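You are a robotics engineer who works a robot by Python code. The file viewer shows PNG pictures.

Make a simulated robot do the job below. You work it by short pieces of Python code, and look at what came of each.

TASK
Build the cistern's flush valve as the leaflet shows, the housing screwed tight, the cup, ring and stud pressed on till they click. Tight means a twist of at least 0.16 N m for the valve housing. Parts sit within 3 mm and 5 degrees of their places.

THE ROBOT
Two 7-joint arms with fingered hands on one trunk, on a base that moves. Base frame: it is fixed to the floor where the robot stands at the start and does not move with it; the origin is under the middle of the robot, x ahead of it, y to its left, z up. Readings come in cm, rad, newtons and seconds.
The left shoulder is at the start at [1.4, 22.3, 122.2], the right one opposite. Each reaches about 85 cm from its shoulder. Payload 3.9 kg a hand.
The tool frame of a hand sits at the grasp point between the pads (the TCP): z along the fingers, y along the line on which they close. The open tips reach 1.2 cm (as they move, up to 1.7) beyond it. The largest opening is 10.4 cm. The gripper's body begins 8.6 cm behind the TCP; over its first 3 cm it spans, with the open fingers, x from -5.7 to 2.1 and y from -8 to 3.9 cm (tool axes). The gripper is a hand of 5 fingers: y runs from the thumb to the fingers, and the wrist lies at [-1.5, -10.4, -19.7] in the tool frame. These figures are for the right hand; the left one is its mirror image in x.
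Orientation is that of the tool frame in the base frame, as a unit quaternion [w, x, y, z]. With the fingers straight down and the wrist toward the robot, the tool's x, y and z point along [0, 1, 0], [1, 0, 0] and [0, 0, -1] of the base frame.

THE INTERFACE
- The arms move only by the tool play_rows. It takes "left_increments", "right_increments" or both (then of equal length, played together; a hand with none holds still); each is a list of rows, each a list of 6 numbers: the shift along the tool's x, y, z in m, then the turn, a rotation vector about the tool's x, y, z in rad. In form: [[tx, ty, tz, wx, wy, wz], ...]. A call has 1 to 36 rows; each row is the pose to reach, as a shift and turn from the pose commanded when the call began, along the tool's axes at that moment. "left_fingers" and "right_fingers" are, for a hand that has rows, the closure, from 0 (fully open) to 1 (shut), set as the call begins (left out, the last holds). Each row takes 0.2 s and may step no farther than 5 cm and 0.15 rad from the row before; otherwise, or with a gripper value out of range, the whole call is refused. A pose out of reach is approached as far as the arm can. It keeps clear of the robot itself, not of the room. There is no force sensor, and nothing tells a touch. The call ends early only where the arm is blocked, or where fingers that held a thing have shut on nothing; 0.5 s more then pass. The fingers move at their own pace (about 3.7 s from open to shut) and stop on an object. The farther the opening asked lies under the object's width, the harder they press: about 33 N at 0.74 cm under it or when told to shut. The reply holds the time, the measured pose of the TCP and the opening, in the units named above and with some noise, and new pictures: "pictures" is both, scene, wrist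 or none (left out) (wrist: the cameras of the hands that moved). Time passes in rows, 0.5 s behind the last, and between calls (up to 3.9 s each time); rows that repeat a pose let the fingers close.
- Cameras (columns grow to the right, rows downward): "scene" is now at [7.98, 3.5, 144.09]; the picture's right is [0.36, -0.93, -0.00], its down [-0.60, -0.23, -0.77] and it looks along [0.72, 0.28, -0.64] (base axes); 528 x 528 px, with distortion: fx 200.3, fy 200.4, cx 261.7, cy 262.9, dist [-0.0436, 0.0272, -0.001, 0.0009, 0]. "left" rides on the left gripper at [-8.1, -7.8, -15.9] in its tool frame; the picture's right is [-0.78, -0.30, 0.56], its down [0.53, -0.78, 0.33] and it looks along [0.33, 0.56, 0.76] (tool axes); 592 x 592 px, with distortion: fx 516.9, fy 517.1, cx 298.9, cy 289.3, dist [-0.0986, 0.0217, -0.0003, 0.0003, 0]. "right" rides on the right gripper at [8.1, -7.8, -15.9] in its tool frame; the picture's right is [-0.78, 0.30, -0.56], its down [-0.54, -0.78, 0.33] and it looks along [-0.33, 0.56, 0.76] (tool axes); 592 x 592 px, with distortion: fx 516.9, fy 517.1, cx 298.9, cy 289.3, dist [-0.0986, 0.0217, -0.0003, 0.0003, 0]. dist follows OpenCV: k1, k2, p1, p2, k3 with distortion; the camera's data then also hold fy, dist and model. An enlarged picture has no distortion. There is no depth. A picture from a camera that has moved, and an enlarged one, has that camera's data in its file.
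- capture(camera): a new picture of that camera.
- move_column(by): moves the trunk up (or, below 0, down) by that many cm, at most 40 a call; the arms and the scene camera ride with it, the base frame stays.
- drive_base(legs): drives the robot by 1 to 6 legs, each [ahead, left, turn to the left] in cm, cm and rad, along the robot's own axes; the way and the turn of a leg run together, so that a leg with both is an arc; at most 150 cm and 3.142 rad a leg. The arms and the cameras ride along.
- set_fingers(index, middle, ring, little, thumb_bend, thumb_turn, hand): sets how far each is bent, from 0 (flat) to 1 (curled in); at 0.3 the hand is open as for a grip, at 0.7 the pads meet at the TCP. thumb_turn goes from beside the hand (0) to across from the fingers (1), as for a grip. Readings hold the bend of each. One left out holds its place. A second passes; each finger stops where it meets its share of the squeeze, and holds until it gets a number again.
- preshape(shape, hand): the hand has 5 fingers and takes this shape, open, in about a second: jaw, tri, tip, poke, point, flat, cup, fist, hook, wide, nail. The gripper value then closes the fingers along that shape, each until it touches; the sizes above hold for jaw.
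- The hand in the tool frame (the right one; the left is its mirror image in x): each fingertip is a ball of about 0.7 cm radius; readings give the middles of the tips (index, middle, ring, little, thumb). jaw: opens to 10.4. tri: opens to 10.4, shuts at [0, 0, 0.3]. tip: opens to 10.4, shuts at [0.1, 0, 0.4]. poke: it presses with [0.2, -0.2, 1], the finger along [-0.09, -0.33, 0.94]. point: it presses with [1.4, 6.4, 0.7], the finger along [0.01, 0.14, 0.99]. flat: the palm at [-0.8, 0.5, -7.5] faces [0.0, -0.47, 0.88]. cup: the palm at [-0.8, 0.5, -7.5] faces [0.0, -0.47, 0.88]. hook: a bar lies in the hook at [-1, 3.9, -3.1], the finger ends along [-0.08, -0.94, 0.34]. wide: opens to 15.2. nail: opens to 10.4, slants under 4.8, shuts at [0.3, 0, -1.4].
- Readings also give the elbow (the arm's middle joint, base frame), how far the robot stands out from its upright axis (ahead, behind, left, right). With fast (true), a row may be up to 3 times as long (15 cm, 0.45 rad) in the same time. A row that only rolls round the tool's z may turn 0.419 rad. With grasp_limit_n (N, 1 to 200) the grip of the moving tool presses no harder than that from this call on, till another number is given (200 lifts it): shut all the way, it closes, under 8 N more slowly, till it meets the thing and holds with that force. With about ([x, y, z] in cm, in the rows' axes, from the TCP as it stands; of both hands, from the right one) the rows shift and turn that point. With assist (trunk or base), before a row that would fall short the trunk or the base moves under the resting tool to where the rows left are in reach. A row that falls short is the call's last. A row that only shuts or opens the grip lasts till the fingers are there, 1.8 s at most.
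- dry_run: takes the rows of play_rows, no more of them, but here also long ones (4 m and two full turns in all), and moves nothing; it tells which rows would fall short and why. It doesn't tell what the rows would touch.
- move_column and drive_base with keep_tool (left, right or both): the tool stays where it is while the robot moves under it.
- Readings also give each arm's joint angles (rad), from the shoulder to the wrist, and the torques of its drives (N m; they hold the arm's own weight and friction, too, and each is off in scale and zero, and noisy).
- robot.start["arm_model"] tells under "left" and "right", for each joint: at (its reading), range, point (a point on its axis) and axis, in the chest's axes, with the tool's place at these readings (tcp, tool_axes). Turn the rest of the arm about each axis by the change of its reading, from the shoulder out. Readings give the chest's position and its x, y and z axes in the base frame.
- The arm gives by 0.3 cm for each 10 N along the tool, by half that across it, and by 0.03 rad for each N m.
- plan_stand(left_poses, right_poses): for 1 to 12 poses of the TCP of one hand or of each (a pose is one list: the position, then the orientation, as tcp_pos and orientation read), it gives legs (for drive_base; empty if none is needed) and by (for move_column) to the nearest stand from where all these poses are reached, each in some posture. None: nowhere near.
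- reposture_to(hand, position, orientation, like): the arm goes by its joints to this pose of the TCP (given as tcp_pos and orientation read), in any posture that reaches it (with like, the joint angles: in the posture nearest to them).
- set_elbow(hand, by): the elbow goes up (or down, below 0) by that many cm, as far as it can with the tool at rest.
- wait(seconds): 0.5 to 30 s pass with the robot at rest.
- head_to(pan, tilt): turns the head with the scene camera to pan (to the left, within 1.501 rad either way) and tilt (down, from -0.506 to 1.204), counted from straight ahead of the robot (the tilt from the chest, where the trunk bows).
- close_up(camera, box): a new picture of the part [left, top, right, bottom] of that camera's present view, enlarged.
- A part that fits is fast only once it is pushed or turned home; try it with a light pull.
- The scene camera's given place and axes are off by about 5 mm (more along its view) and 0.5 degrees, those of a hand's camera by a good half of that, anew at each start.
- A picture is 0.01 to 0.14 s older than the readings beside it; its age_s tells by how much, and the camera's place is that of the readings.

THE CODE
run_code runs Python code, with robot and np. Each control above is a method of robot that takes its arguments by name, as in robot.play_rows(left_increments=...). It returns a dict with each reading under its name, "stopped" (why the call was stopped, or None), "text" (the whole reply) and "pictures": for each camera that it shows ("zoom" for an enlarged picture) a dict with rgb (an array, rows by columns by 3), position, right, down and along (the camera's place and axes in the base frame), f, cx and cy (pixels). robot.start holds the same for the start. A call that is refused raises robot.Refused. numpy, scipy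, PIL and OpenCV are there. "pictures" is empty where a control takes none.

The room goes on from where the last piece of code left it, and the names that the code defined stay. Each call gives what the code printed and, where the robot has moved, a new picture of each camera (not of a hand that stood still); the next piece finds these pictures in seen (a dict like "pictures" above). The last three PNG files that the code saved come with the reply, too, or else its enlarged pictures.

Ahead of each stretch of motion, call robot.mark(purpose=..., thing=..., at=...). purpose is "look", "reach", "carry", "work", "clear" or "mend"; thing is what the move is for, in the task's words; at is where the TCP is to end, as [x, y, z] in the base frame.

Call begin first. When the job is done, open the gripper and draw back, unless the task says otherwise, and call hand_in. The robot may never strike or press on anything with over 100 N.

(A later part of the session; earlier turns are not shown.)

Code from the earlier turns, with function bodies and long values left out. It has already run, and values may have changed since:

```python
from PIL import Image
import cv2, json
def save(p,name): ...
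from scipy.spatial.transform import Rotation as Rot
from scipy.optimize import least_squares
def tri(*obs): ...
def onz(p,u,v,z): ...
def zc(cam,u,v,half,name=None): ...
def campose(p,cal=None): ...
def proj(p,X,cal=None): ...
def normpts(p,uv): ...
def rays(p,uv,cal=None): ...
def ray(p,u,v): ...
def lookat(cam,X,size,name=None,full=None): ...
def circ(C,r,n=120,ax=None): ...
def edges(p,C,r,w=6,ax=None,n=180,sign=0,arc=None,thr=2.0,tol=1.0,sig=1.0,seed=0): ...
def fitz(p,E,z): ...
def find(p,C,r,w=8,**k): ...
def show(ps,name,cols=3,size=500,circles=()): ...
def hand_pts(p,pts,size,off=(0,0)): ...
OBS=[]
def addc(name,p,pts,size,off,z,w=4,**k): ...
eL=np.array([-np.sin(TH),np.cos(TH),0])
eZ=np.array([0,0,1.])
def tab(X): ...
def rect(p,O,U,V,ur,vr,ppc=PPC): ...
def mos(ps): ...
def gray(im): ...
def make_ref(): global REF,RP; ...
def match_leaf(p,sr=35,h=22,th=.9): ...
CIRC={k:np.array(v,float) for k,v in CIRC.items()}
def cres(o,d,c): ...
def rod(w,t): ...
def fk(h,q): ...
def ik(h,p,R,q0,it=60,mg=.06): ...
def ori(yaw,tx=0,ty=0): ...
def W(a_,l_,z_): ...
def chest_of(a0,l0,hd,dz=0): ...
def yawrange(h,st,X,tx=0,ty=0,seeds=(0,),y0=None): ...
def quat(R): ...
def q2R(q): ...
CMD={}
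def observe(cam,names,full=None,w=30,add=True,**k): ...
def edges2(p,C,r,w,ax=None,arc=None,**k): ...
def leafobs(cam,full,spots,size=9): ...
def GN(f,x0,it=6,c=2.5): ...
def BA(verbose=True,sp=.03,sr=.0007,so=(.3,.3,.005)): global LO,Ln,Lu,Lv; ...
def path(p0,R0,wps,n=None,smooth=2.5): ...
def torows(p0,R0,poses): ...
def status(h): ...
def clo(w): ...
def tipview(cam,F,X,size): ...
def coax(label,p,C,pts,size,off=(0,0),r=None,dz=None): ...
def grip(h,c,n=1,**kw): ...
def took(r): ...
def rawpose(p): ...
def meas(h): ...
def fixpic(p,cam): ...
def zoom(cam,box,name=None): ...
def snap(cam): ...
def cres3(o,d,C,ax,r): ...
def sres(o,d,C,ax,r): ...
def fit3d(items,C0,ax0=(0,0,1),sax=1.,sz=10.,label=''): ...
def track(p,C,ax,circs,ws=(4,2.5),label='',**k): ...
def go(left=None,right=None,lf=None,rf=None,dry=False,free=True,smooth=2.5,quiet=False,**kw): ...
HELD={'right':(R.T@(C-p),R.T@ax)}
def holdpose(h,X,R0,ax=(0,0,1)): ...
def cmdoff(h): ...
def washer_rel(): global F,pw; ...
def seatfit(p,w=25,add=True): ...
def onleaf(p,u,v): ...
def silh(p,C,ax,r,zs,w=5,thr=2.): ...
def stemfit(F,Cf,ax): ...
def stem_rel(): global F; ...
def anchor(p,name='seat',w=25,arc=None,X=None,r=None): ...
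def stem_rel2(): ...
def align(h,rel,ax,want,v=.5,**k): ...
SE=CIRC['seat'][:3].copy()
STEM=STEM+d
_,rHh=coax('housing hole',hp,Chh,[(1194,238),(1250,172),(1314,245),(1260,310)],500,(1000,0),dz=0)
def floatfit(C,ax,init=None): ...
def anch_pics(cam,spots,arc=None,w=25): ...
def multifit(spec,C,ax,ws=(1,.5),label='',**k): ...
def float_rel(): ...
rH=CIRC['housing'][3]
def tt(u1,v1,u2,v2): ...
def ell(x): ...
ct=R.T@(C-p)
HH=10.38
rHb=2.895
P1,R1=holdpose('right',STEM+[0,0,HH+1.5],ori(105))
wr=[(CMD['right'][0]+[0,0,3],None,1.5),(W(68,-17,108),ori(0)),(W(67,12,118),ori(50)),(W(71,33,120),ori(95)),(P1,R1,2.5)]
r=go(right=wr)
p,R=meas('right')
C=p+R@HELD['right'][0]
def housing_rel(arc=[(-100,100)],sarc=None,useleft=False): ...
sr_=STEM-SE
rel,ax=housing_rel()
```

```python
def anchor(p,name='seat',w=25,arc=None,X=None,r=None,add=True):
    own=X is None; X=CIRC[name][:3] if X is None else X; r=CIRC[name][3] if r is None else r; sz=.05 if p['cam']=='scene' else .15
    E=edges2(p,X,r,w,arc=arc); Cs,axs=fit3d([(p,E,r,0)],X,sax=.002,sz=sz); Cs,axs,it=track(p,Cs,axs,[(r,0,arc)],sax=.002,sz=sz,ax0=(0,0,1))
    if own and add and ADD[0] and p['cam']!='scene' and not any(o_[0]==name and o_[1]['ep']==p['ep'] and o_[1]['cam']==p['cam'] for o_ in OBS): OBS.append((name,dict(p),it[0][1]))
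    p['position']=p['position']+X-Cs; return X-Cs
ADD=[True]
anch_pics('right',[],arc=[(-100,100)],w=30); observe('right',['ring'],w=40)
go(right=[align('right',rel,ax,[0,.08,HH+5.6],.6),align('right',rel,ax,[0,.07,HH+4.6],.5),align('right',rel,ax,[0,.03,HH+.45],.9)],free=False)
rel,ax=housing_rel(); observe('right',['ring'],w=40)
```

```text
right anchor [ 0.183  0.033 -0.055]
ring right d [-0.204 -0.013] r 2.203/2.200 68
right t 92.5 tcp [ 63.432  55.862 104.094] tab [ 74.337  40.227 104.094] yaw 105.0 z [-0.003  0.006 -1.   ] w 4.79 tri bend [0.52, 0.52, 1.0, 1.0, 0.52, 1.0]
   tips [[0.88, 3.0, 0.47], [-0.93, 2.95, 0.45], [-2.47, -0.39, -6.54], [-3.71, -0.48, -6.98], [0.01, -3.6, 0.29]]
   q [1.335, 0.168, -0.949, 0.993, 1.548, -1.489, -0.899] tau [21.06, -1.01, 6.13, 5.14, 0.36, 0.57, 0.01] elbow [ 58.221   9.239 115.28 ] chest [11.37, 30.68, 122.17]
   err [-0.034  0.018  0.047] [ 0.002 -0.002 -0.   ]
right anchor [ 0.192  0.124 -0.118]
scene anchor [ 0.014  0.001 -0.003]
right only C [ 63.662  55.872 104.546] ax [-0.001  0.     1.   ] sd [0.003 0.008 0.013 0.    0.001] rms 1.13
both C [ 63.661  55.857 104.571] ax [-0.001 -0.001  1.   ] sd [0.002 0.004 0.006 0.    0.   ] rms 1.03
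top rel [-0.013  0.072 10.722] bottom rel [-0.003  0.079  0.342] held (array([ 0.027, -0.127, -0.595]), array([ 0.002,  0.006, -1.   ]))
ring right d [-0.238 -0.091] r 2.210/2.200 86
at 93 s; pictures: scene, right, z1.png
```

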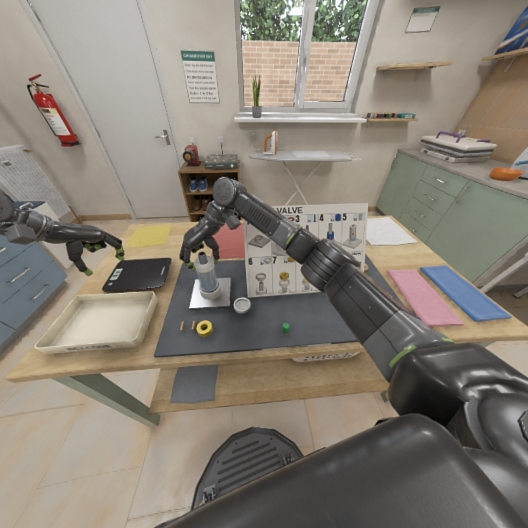

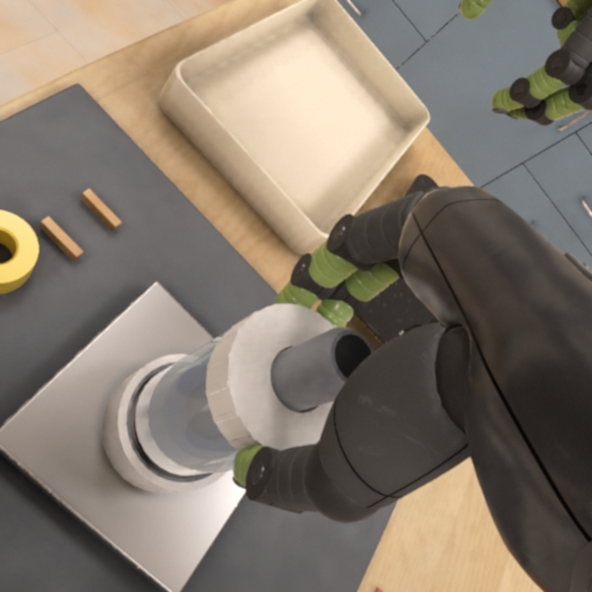

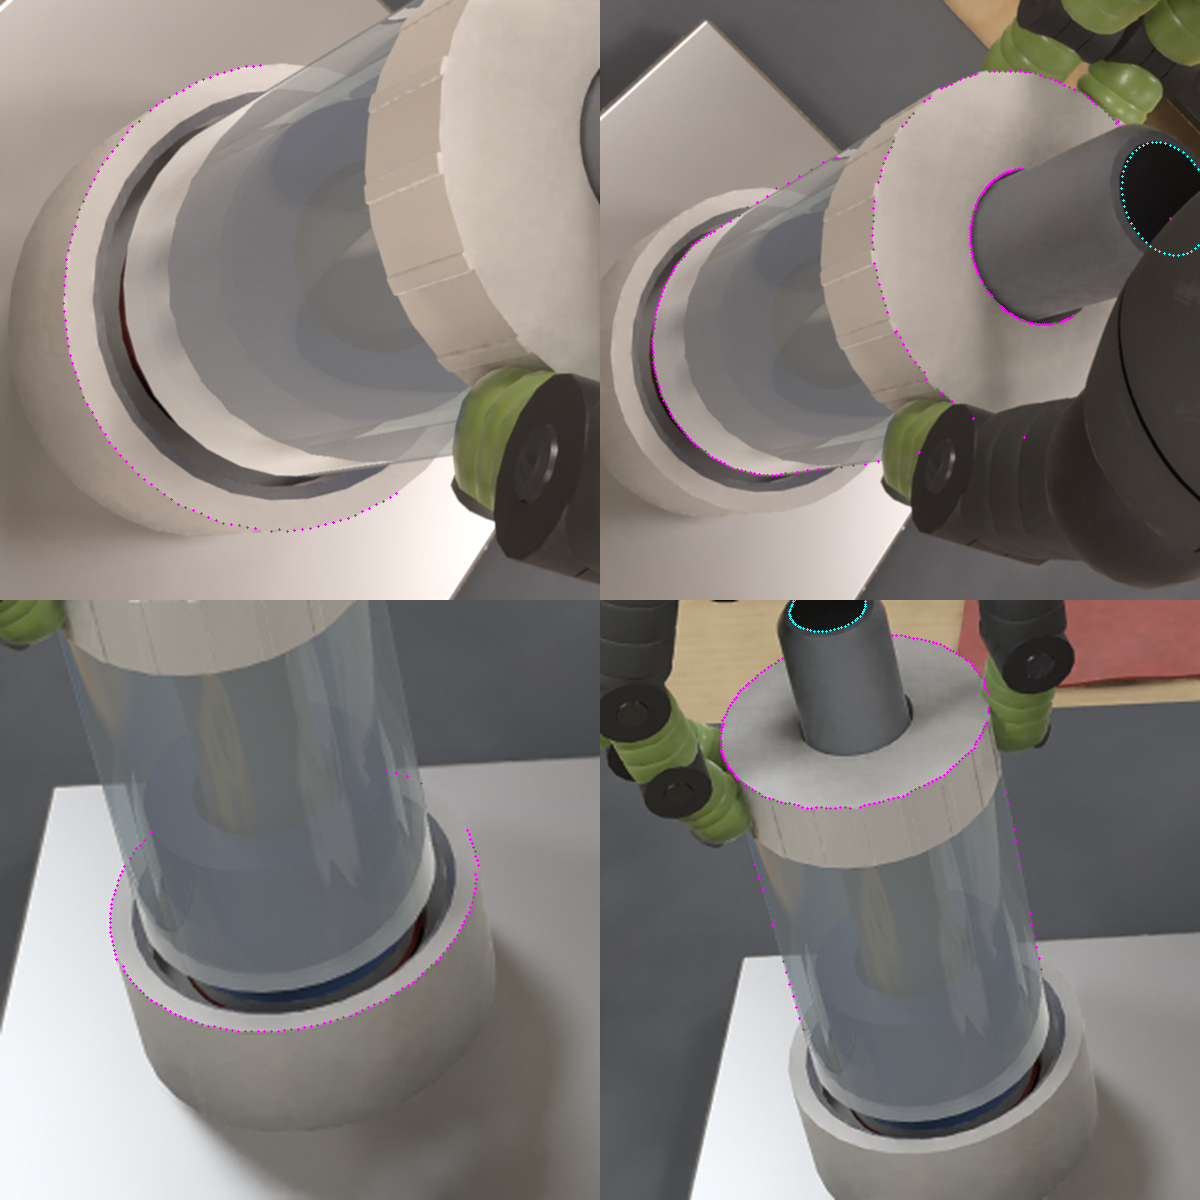

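```python
def reBA(v=False):
    global SE,STEM
    OBS[:]=[o_ for o_ in OBS if len(o_[2])>20]
    BA(v,sp=.08,sr=.001,so=(.02,.02,.0003)); d=CIRC['seat'][:3]-SE; SE=CIRC['seat'][:3].copy(); STEM=STEM+d; print('seat moved in model by',d)
reBA(True); rH=CIRC['housing'][3]
rel,ax=housing_rel(sarc=[(-100,100)])
go(right=[align('right',rel,ax,[0,.0,HH+.1],.2),align('right',rel,ax,[0,.0,HH-.5],.2)],free=False,smooth=1.5)
rel,ax=housing_rel(arc=[(-90,90)],sarc=[(-100,100)])
```

```text
scene [ 0.277  0.092 -0.979  7.264  2.642 -5.619] sd [0.056 0.101 0.1   0.607 0.814 0.754]
left [-0.208 -0.033 -0.173 -0.548 -3.617 -0.905] sd [0.071 0.073 0.117 1.086 1.061 1.13 ]
right [ 0.012  0.198 -0.454 -0.35   0.203 -3.996] sd [0.071 0.056 0.105 0.688 0.587 0.754]
cup [59.177 43.656 91.966  2.698] sd [0.041 0.038 0.13  0.002] tab [67.455 29.285 91.966]
float [71.352 68.263 92.938  2.296] sd [0.057 0.05  0.13  0.003] tab [84.834 50.538 92.938]
housing [78.221 -3.512 99.58   2.928] sd [0.057 0.056 0.131 0.003] tab [ 75.445 -20.951  99.58 ]
ring [50.08  53.263 90.972  2.198] sd [0.041 0.038 0.13  0.002] tab [60.742 40.686 90.972]
seat [63.631 55.689 93.871  3.592] sd [0.045 0.041 0.129 0.003] tab [74.492 40.014 93.871]
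stemtop [ 85.431   0.25  105.765   0.931] sd [0.067 0.059 0.132 0.003] tab [ 83.314 -18.9   105.765]
stud [53.502 29.294 92.081  0.848] sd [0.038 0.037 0.13  0.001] tab [58.705 16.56  92.081]
washer [60.338 31.732 89.574  2.357] sd [0.04  0.038 0.131 0.002] tab [65.914 17.405 89.574]
odo [0.002 0.001 0.   ] [0.019 0.019 0.   ]
rms circles [0.2 0.5 0.3 0.3 0.3 0.4 0.5 0.5 0.4 0.6 0.7 0.7 0.2 1.1 0.7 0.5 0.3 0.4 0.3 0.3 0.3 0.3 0.4 0.3 0.4 0.2 0.6 0.4 0.3 0.4 0.2 0.6 0.3 0.3 0.3 0.6 0.6 0.4 0.4
 0.5 0.3 0.3 0.5 0.3 0.3 0.2 0.3 0.7 0.2 0.8 0.7 0.6 0.4 0.2 0.4 0.3 0.3 0.7 0.7 0.5 0.3 0.4 0.8 0.3 0.4 0.5 0.6 0.3 0.6 0.3] leaf [0.3 0.2 0.5 0.4 0.7 0.9 0.5 0.6 0.7 0.5 0.9 1.  0.7 0.9]
view dev {('left', 0): 0.5, ('left', 27): 0.5, ('left', 35): 0.3, ('right', 0): 1.4, ('right', 2): 1.1, ('right', 5): 1.9, ('right', 6): 1.7, ('right', 7): 1.6, ('right', 9): 1.3, ('right', 10): 1.1, ('right', 11): 0.5, ('right', 12): 0.5, ('right', 14): 1.2, ('right', 15): 0.4, ('right', 18): 0.7, ('right', 19): 0.7, ('right', 25): 0.6, ('right', 27): 0.7, ('right', 37): 0.7, ('right', 38): 1.6, ('scene', 0): 0.7, ('scene', 1): 1.2, ('scene', 2): 0.9, ('scene', 3): 0.4, ('scene', 5): 0.4, ('scene', 14): 0.2, ('scene', 27): 0.4}
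seat moved in model by [-0.043 -0.096  0.022]
right anchor [ 0.062  0.079 -0.114]
scene anchor [ 0.008 -0.023  0.014]
right only C [ 63.619  55.775 104.559] ax [-0.002 -0.     1.   ] sd [0.003 0.008 0.013 0.    0.001] rms 1.19
both C [ 63.617  55.757 104.591] ax [-0.001 -0.001  1.   ] sd [0.002 0.004 0.006 0.    0.   ] rms 1.04
top rel [-0.015  0.069 10.72 ] bottom rel [-0.001  0.081  0.34 ] held (array([-0.023, -0.216, -0.612]), array([ 0.002,  0.006, -1.   ]))
right t 94.1 tcp [ 63.646  55.804 103.236] tab [ 74.532  40.123 103.236] yaw 105.0 z [-0.004  0.007 -1.   ] w 4.79 tri bend [0.52, 0.52, 1.0, 1.0, 0.52, 1.0]
   tips [[0.88, 3.0, 0.47], [-0.93, 2.95, 0.45], [-2.47, -0.39, -6.54], [-3.71, -0.48, -6.98], [-0.04, -3.47, 0.32]]
   q [1.321, 0.169, -0.949, 0.99, 1.543, -1.48, -0.911] tau [21.66, -0.83, 6.41, 4.89, 0.24, 0.45, -0.04] elbow [ 58.509   9.378 114.77 ] chest [11.36, 30.68, 122.17]
   err [0.167 0.029 0.028] [ 0.004 -0.003 -0.   ]
right anchor [-0.013  0.036 -0.087]
scene anchor [ 0.012 -0.022  0.014]
right only C [ 63.765  55.693 103.703] ax [ 0.011 -0.001  1.   ] sd [0.003 0.008 0.013 0.    0.001] rms 1.05
both C [ 63.762  55.666 103.747] ax [ 0.011 -0.002  1.   ] sd [0.002 0.004 0.006 0.    0.   ] rms 1.00
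top rel [ 0.13  -0.023  9.877] bottom rel [ 0.019 -0.004 -0.503] held (array([-0.032, -0.208, -0.601]), array([-0.008,  0.001, -1.   ]))
at 94 s; pictures: scene, right, z1.png
```

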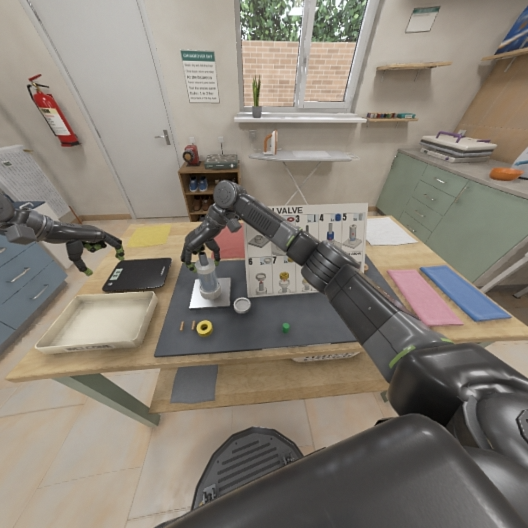

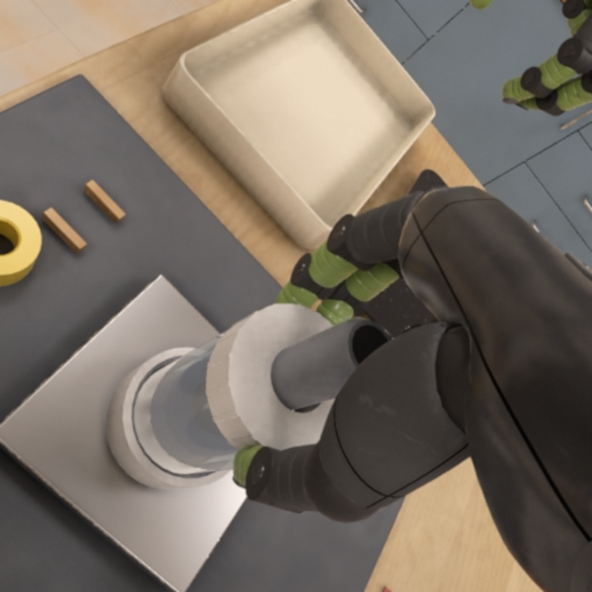

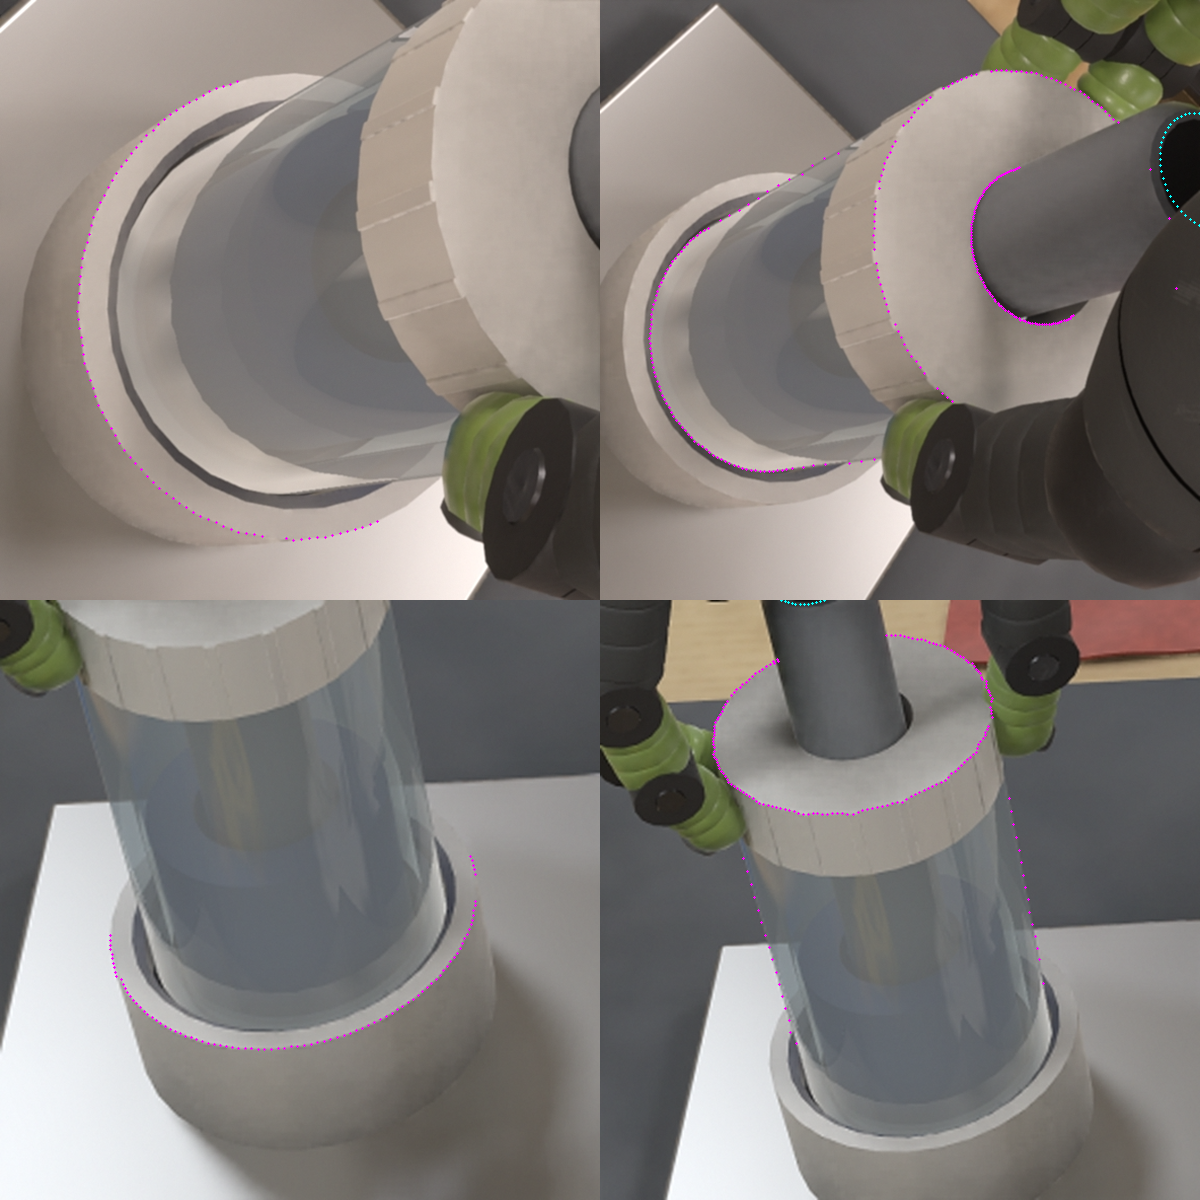

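```python
go(right=[align('right',rel,eZ,[0.02,.0,HH-.85],.15)],free=False,smooth=1.5)
rel,ax=housing_rel(arc=[(-90,90)],sarc=[(-100,100)])
```

```text
right t 95.4 tcp [ 63.518  55.82  103.023] tab [ 74.411  40.167 103.023] yaw 105.0 z [-0.003  0.005 -1.   ] w 4.82 tri bend [0.52, 0.53, 1.0, 1.0, 0.51, 1.0]
   tips [[0.77, 3.02, 0.42], [-0.93, 2.95, 0.45], [-2.47, -0.39, -6.54], [-3.71, -0.48, -6.98], [0.09, -3.61, 0.29]]
   q [1.318, 0.169, -0.951, 0.993, 1.539, -1.477, -0.909] tau [19.23, -1.27, 4.99, 4.08, 0.0, 0.17, 0.0] elbow [ 58.215   9.168 115.04 ] chest [11.32, 30.65, 122.18]
   err [0.148 0.023 0.162] [ 0.003 -0.004  0.001]
right anchor [ 0.01   0.075 -0.032]
scene anchor [ 0.015 -0.017  0.015]
right only C [ 63.649  55.733 103.593] ax [ 0.    -0.001  1.   ] sd [0.003 0.008 0.013 0.    0.001] rms 1.28
both C [ 63.645  55.708 103.629] ax [-0.    -0.001  1.   ] sd [0.002 0.004 0.006 0.    0.   ] rms 1.32
top rel [0.014 0.02  9.758] bottom rel [ 0.016  0.034 -0.622] held (array([-0.016, -0.216, -0.639]), array([ 0.001,  0.005, -1.   ]))
at 95 s; pictures: scene, z1.png
```

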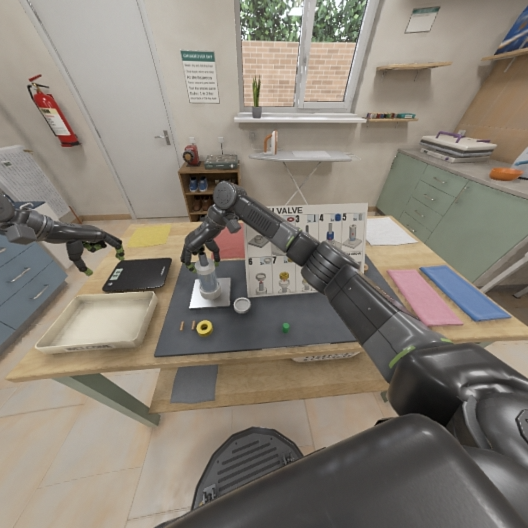

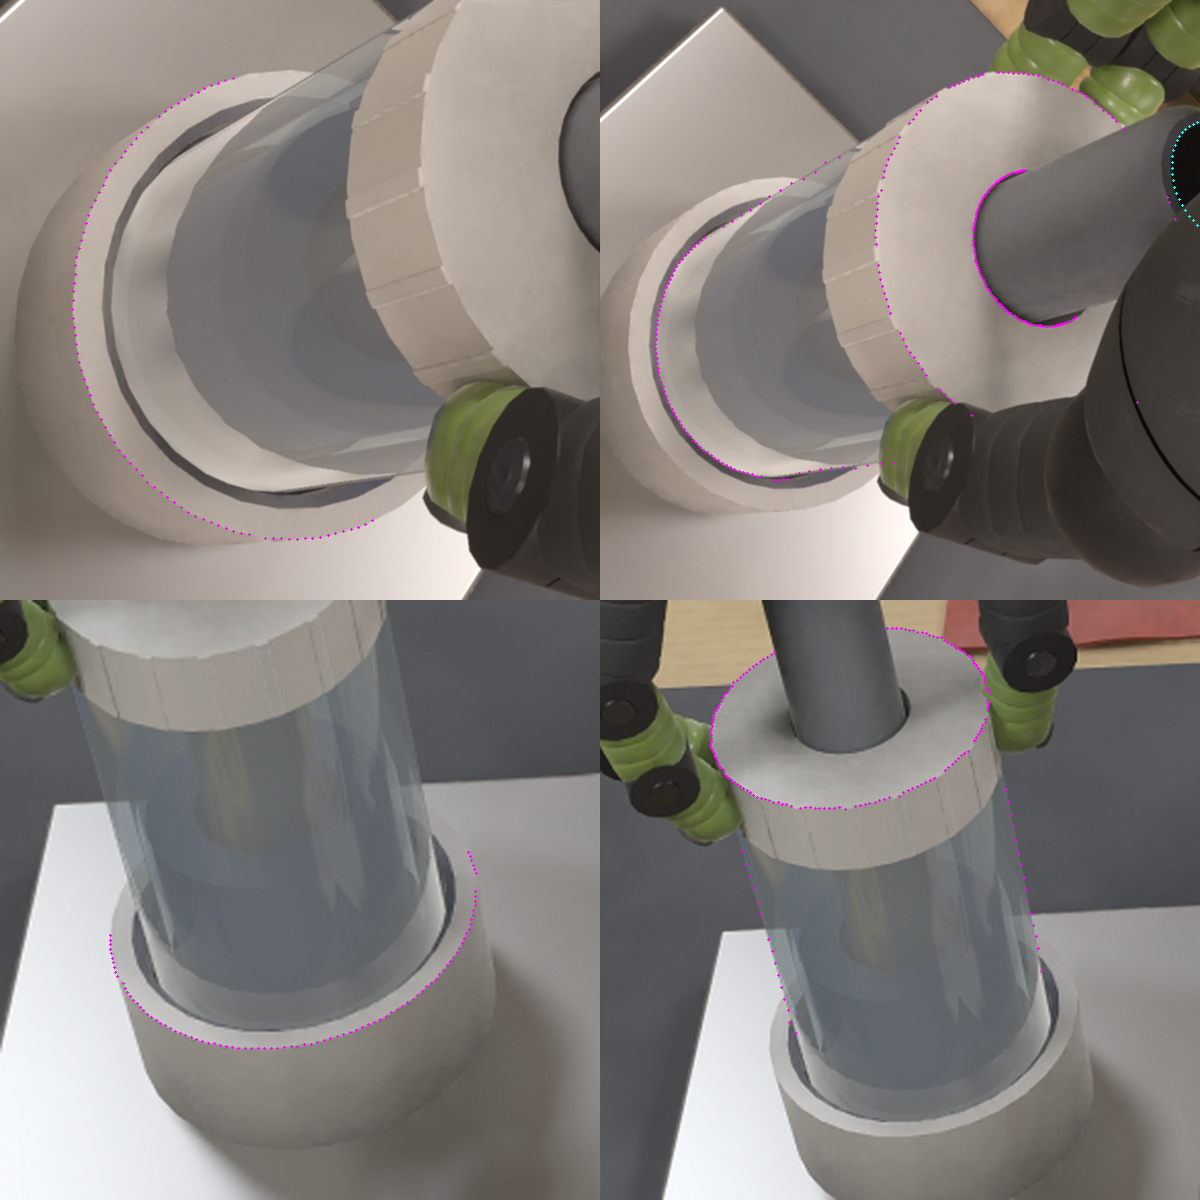

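```python
def turn(deg,dz=0,step=.2,dxy=(0,0),dry=False,rf=None,lead=0,**kw):
    p,R=CMD['right']; c_=HELD['right'][0]; X=p+R@c_; th=np.radians(deg); n=max(2,int(np.ceil(abs(th)/step))+1)
    w=np.ones(n); 
    if n>3: w[0]=w[-1]=.5
    s=np.cumsum(w)/w.sum(); P=[(p,R)]*lead
    for u in s:
        Q=rod(eZ,-th*u)@R; P.append((X+np.r_[dxy,dz]*u-Q@c_,Q))
    rows=torows(p,R,P)
    if dry: print(robot.dry_run(right_increments=rows)['text']); return
    if rf is not None: kw['right_fingers']=float(rf)
    r=took(robot.play_rows(right_increments=rows,**kw)); CMD['right']=P[-1]; status('right'); pm,Rm_=meas('right')
    print('   err',pm-P[-1][0],Rot.from_matrix(Rm_@P[-1][1].T).as_rotvec(),[l for l in r['text'].split('\n') if 'allow' in l]); return r
def capstrip():
    p,R=meas('right'); C=p+R@HELD['right'][0]; q=zoom('right',[195,295,375,475]); ax=R@HELD['right'][1]
    th=np.radians(np.arange(-100,20,.2)); zz=np.linspace(.4,-2.1,120); e1=np.cross(R[:,1],-ax); e1/=np.linalg.norm(e1); e2=np.cross(-ax,e1)
    rr=np.where(zz>0,rH-zz*2,rH); X=C+(np.cos(th)[None,:,None]*e1+np.sin(th)[None,:,None]*e2)*rr[:,None,None]+np.minimum(zz,0)[:,None,None]*ax
    uv=proj(q,X.reshape(-1,3)).reshape(len(zz),len(th),2).astype(np.float32); return cv2.remap(q['rgb'].astype(np.uint8),uv[...,0],uv[...,1],cv2.INTER_CUBIC)
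def platepose():
    F=snap('left'); q=zoom('left',[420,10,592,182]); g=cv2.cvtColor(q['rgb'].astype(np.uint8),cv2.COLOR_RGB2GRAY); return q
STR=[capstrip()]; PL=[platepose()]; ADD[0]=False
robot.mark(purpose='work',thing='valve housing',at=CMD['right'][0].tolist())
turn(155,step=.14,dry=True)
turn(70,dz=-.07,step=.14,rf=1,grasp_limit_n=9)
rel,ax=housing_rel(arc=[(-90,90)],sarc=[(-100,100)]); STR.append(capstrip()); PL.append(platepose())
Image.fromarray(np.vstack(STR)).save('z2.png'); show(PL[-2:],'z3.png',2,500)
```

```text
every row is in reach
right fingertips at the last pose, as now bent (base frame): [[66.6, 54.4, 102.5], [65.6, 53.0, 102.5], [61.9, 53.8, 109.4], [61.1, 52.9, 109.8], [61.0, 57.8, 102.6]]
right t 97.8 tcp [ 63.78   55.963 102.936] tab [ 74.698  40.248 102.936] yaw 34.8 z [-0.003  0.01  -1.   ] w 4.97 tri bend [0.52, 0.52, 1.0, 1.0, 0.5, 1.0]
   tips [[0.79, 3.09, 0.39], [-0.83, 3.08, 0.43], [-2.47, -0.39, -6.54], [-3.71, -0.48, -6.98], [-0.05, -3.53, 0.26]]
   q [1.271, 0.291, -1.108, 1.534, 0.827, -1.4, 0.684] tau [17.64, -1.38, 6.02, 4.32, -0.35, 0.03, 0.05] elbow [ 58.076   5.127 113.4  ] chest [11.41, 30.73, 122.21]
   err [0.158 0.175 0.146] [ 0.003  0.003 -0.003] ["right joints allow a turn about the tool's z of: [1.92, -1.745]"]
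right anchor [-0.024 -0.136 -0.016]
scene anchor [ 0.011 -0.03   0.023]
right only C [ 63.681  55.702 103.517] ax [-0.002  0.     1.   ] sd [0.008 0.003 0.013 0.001 0.   ] rms 1.22
both C [ 63.659  55.701 103.553] ax [-0.003 -0.     1.   ] sd [0.006 0.003 0.009 0.    0.   ] rms 1.12
top rel [0.027 0.012 9.682] bottom rel [ 0.059  0.017 -0.698] held (array([-0.007, -0.156, -0.633]), array([ 0.011,  0.003, -1.   ]))
at 98 s; pictures: scene, right, z1.png, z2.png, z3.png
```

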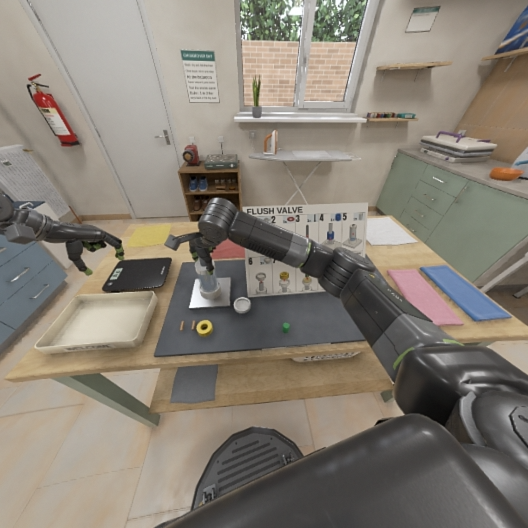

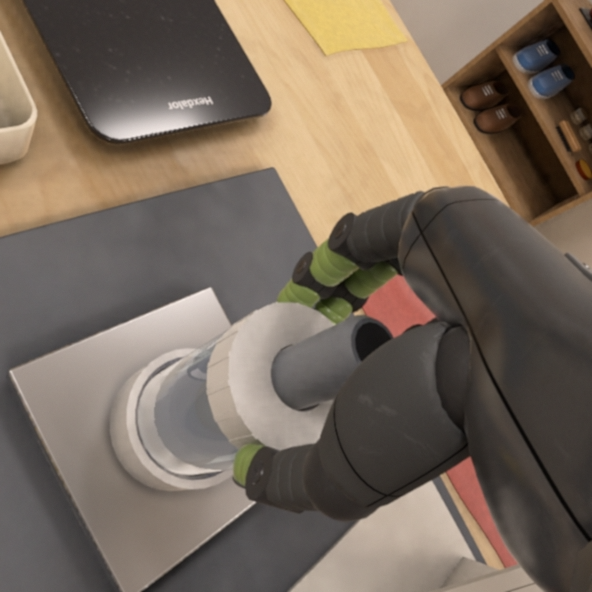

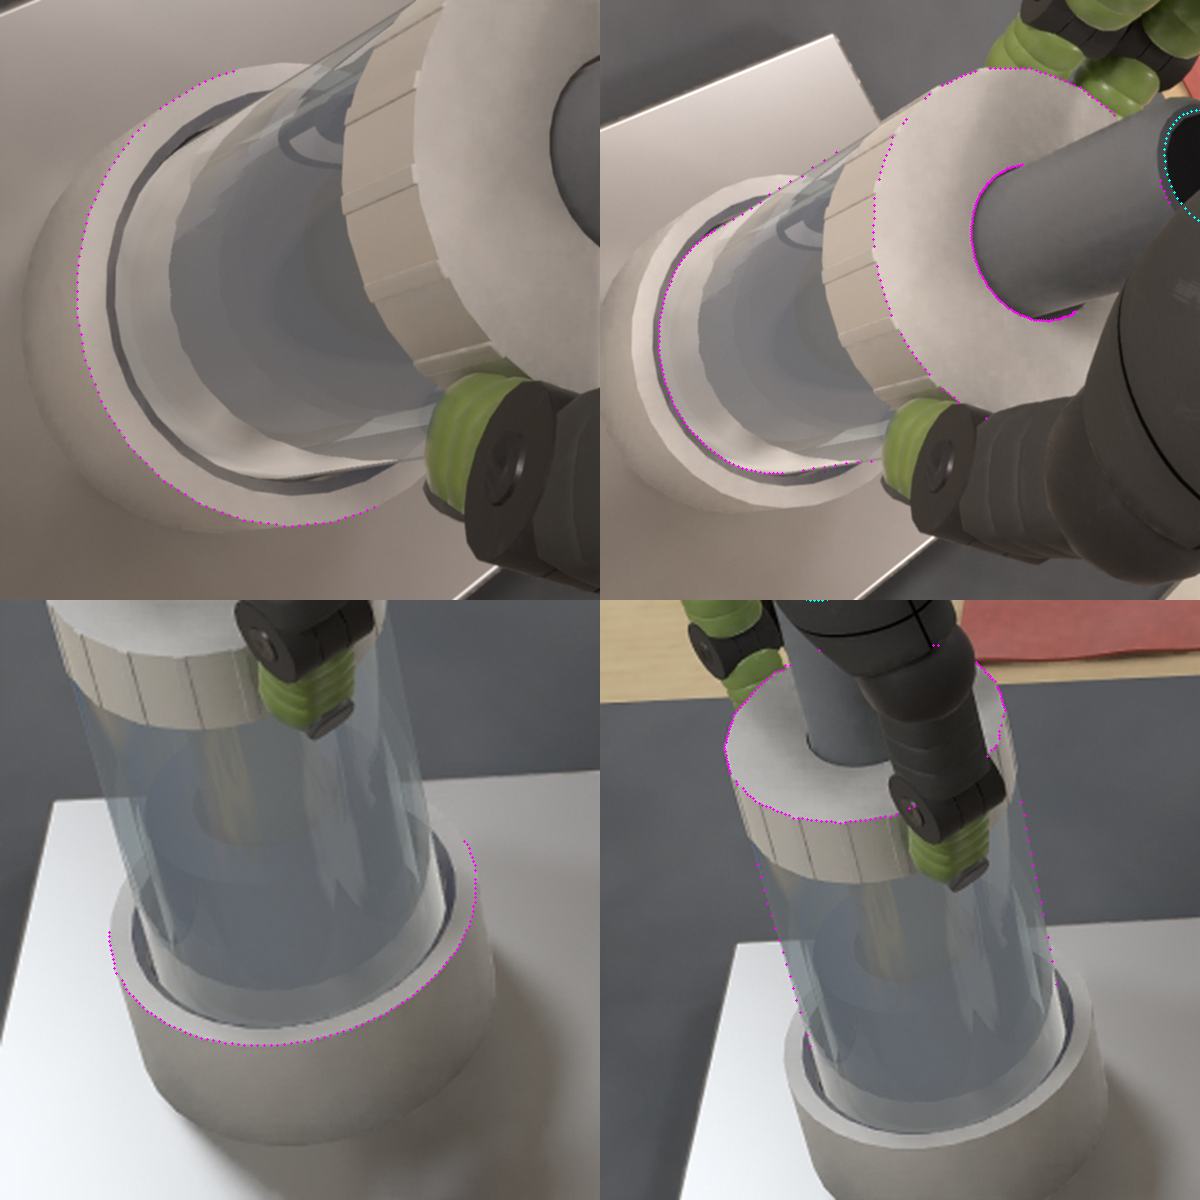

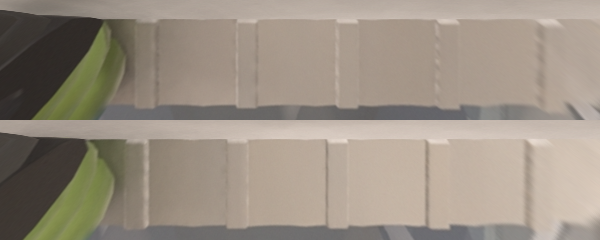

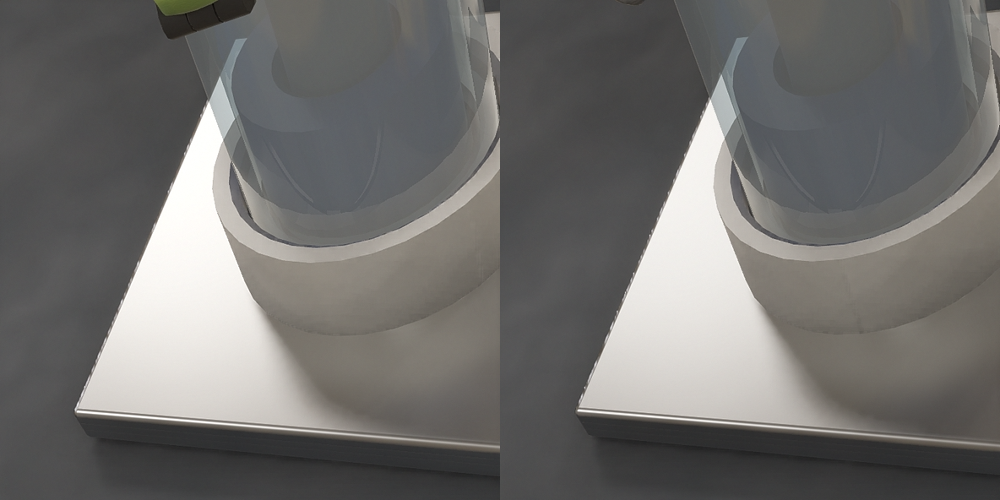

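```python
def hz_scene(show_=False):
    (sa,sq),_=anch_pics('scene',[(SE+[0,0,9],4.2)],arc=[(-90,90)],w=10); z0=HZ[-1]; out=[]
    for dz,r_,arc in((0,rH,None),(-1.83,rHb+.02,[(-70,70)])):
        E=edges(sq,SE+[0,0,z0+dz],r_,7,arc=arc,thr=1.5); sq.setdefault('ov',[]).append(E); o,d=rays(sq,E)
        s=least_squares(lambda x:cres3(o,d,SE+[0,0,x[0]+dz]+x[1]*eL,eZ,r_)/.01,[z0,0],loss='soft_l1'); out.append(s.x[0])
    print('housing top over seat',np.round(out,3)); HZ.append(out[0]); return sq
HZ=[9.68]; hz_scene()
turn(95,step=.14,dry=True)
turn(95,dz=-.06,step=.14,dxy=(-.02,0))
sq=hz_scene(); STR.append(capstrip()); PL.append(platepose())
rel,ax=housing_rel(arc=[(-90,90)],sarc=[(-100,100)])
Image.fromarray(np.vstack(STR)).save('z2.png'); show([PL[0],PL[-1],sq],'z3.png',3,500)
```

```text
scene anchor [ 0.017 -0.026  0.016]
housing top over seat [9.703 9.724]
every row is in reach
right fingertips at the last pose, as now bent (base frame): [[66.4, 53.9, 102.4], [65.3, 52.8, 102.4], [61.6, 54.2, 109.3], [60.6, 53.4, 109.8], [61.4, 58.2, 102.5]]
right t 100.8 tcp [ 63.807  55.626 102.875] tab [ 74.649  39.914 102.875] yaw -60.3 z [ 0.009 -0.002 -1.   ] w 5.0 tri bend [0.52, 0.52, 1.0, 1.0, 0.5, 1.0]
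   tips [[0.79, 3.09, 0.39], [-0.82, 3.11, 0.31], [-2.47, -0.39, -6.54], [-3.71, -0.48, -6.98], [0.1, -3.55, 0.25]]
   q [1.553, -0.162, -1.485, 0.869, 0.953, -2.023, 2.159] tau [17.5, -1.39, 4.26, 2.06, -0.28, -0.55, 0.0] elbow [ 55.795  19.975 121.17 ] chest [11.42, 30.77, 122.17]
   err [0.187 0.073 0.144] [-0.001 -0.002 -0.006] ["right joints allow a turn about the tool's z of: [0.349, -3.316]"]
scene anchor [ 0.012 -0.014  0.01 ]
housing top over seat [9.624 9.639]
right anchor [-0.089 -0.09  -0.066]
scene anchor [ 0.005 -0.017  0.02 ]
right only C [ 63.628  55.623 103.415] ax [-0.001  0.004  1.   ] sd [0.002 0.008 0.013 0.    0.001] rms 1.64
both C [ 63.622  55.683 103.512] ax [-0.001  0.006  1.   ] sd [0.002 0.003 0.004 0.    0.   ] rms 1.74
top rel [-0.009 -0.006  9.641] bottom rel [-0.003 -0.067 -0.739] held (array([ 0.032, -0.166, -0.705]), array([ 0.009,  0.003, -1.   ]))
at 101 s; pictures: scene, right, z1.png, z2.png, z3.png
```

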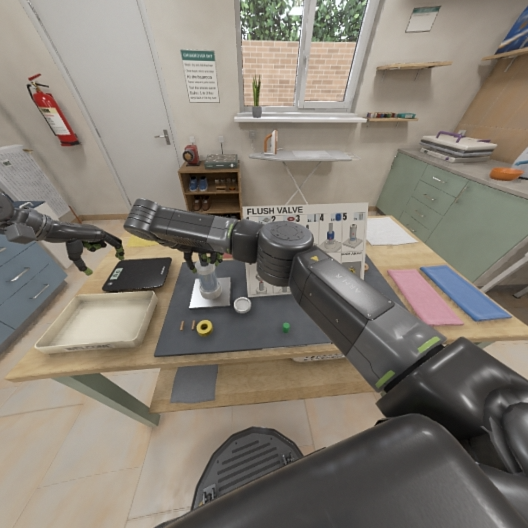

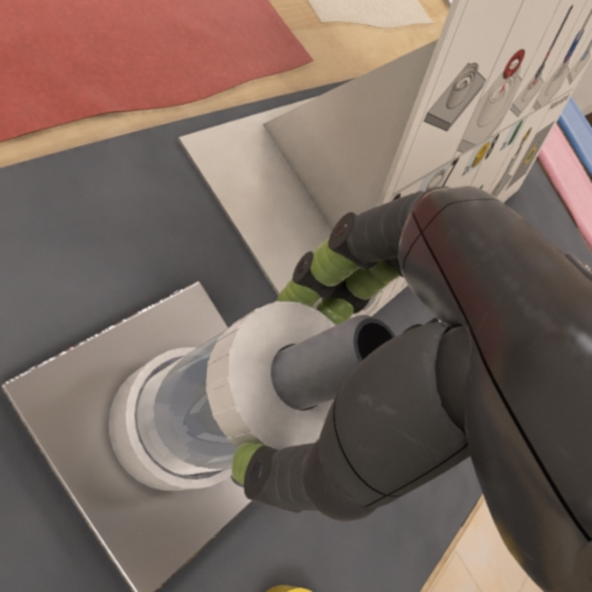

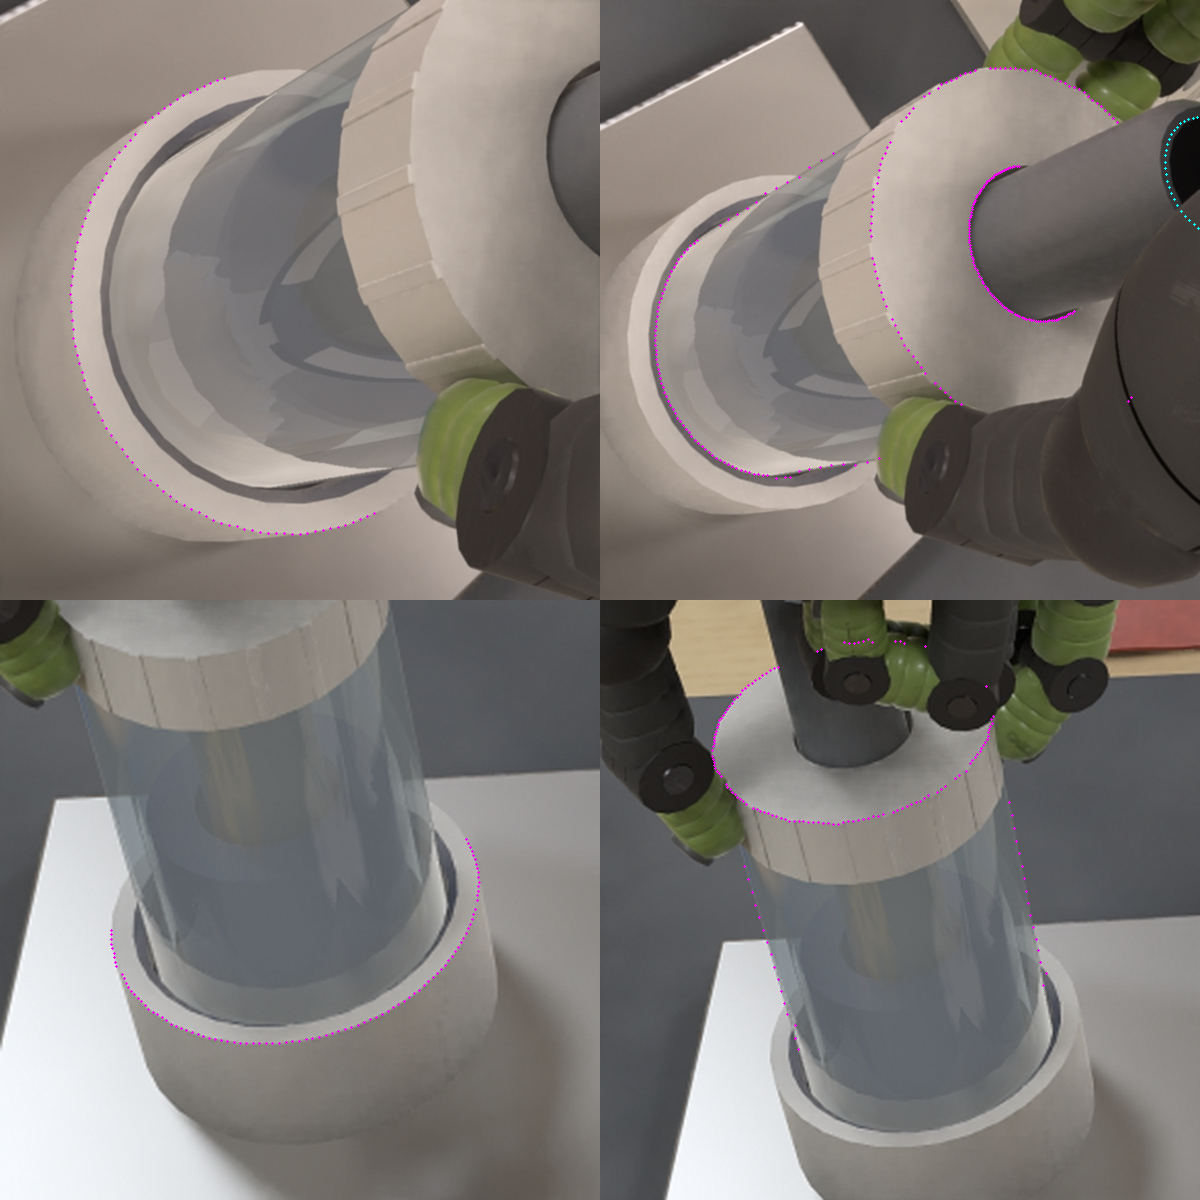

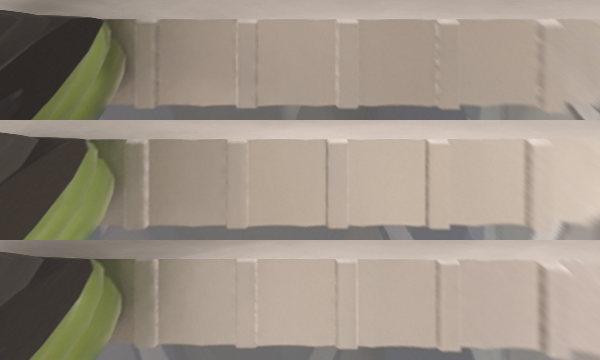

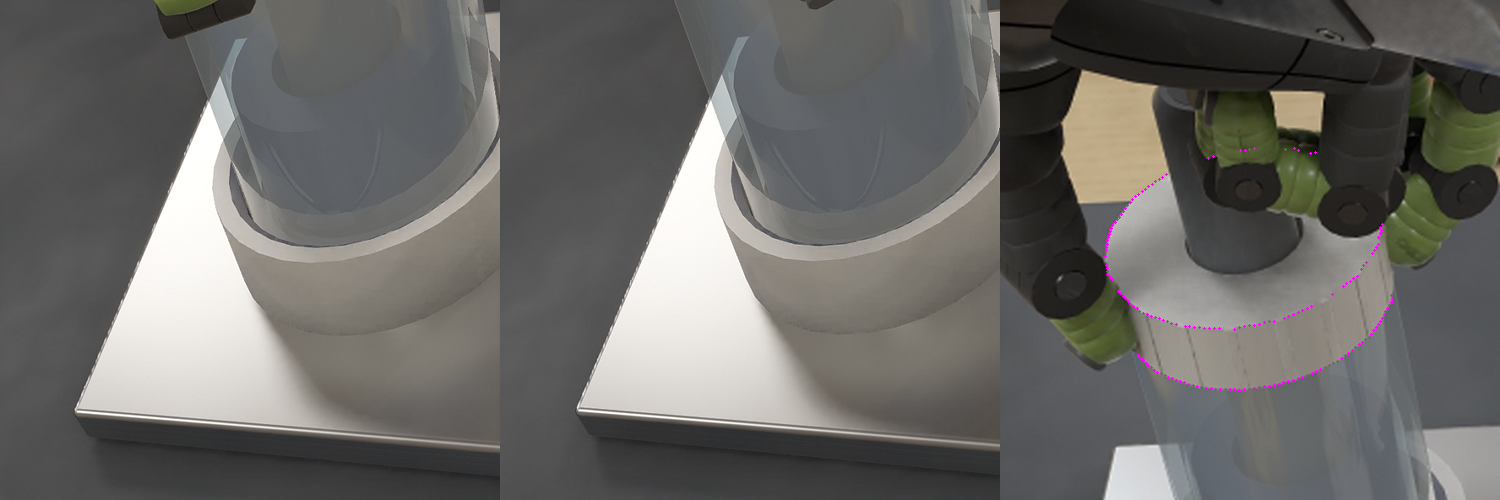

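```python
HELD['right']=(np.array([0,-.17,-.62]),np.array([.005,.004,-1.])/np.linalg.norm([.005,.004,-1.]))
turn(-170,dz=.27,step=.3,rf=clo(7.0),lead=1,dxy=(-.02,0))
sq=hz_scene(); H0=HELD['right']
rel,ax=housing_rel(arc=[(-90,90)],sarc=[(-100,100)])
```

```text
right t 104.6 tcp [ 63.42   55.833 103.026] tab [ 74.319  40.202 103.026] yaw 110.2 z [-0.007  0.004 -1.   ] w 6.98 tri bend [0.43, 0.43, 0.95, 0.96, 0.43, 0.99]
   tips [[0.78, 4.18, 0.42], [-0.78, 4.16, 0.43], [-2.51, -0.69, -5.46], [-3.7, -0.78, -6.21], [-0.04, -4.34, 0.31]]
   q [1.487, 0.206, -1.323, 0.918, 1.918, -1.354, -1.051] tau [21.98, -0.1, 6.33, 2.77, 0.25, 0.52, 0.18] elbow [ 59.069   8.243 119.73 ] chest [11.43, 30.69, 122.24]
   err [0.038 0.011 0.025] [0.002 0.    0.004] ["right joints allow a turn about the tool's z of: [3.316, -0.349]"]
scene anchor [ 0.005 -0.019  0.025]
housing top over seat [9.627 9.649]
right anchor [-0.004  0.06   0.025]
scene anchor [ 0.001 -0.02   0.03 ]
right only C [ 63.57   55.685 103.646] ax [-0.007 -0.004  1.   ] sd [0.003 0.01  0.015 0.    0.001] rms 2.18
both C [ 63.632  55.7   103.516] ax [-0.001 -0.005  1.   ] sd [0.002 0.004 0.006 0.    0.   ] rms 1.62
top rel [0.    0.011 9.645] bottom rel [ 0.01   0.064 -0.735] held (array([-0.072, -0.276, -0.467]), array([ 0.008,  0.003, -1.   ]))
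at 105 s; pictures: scene, right, z1.png
```

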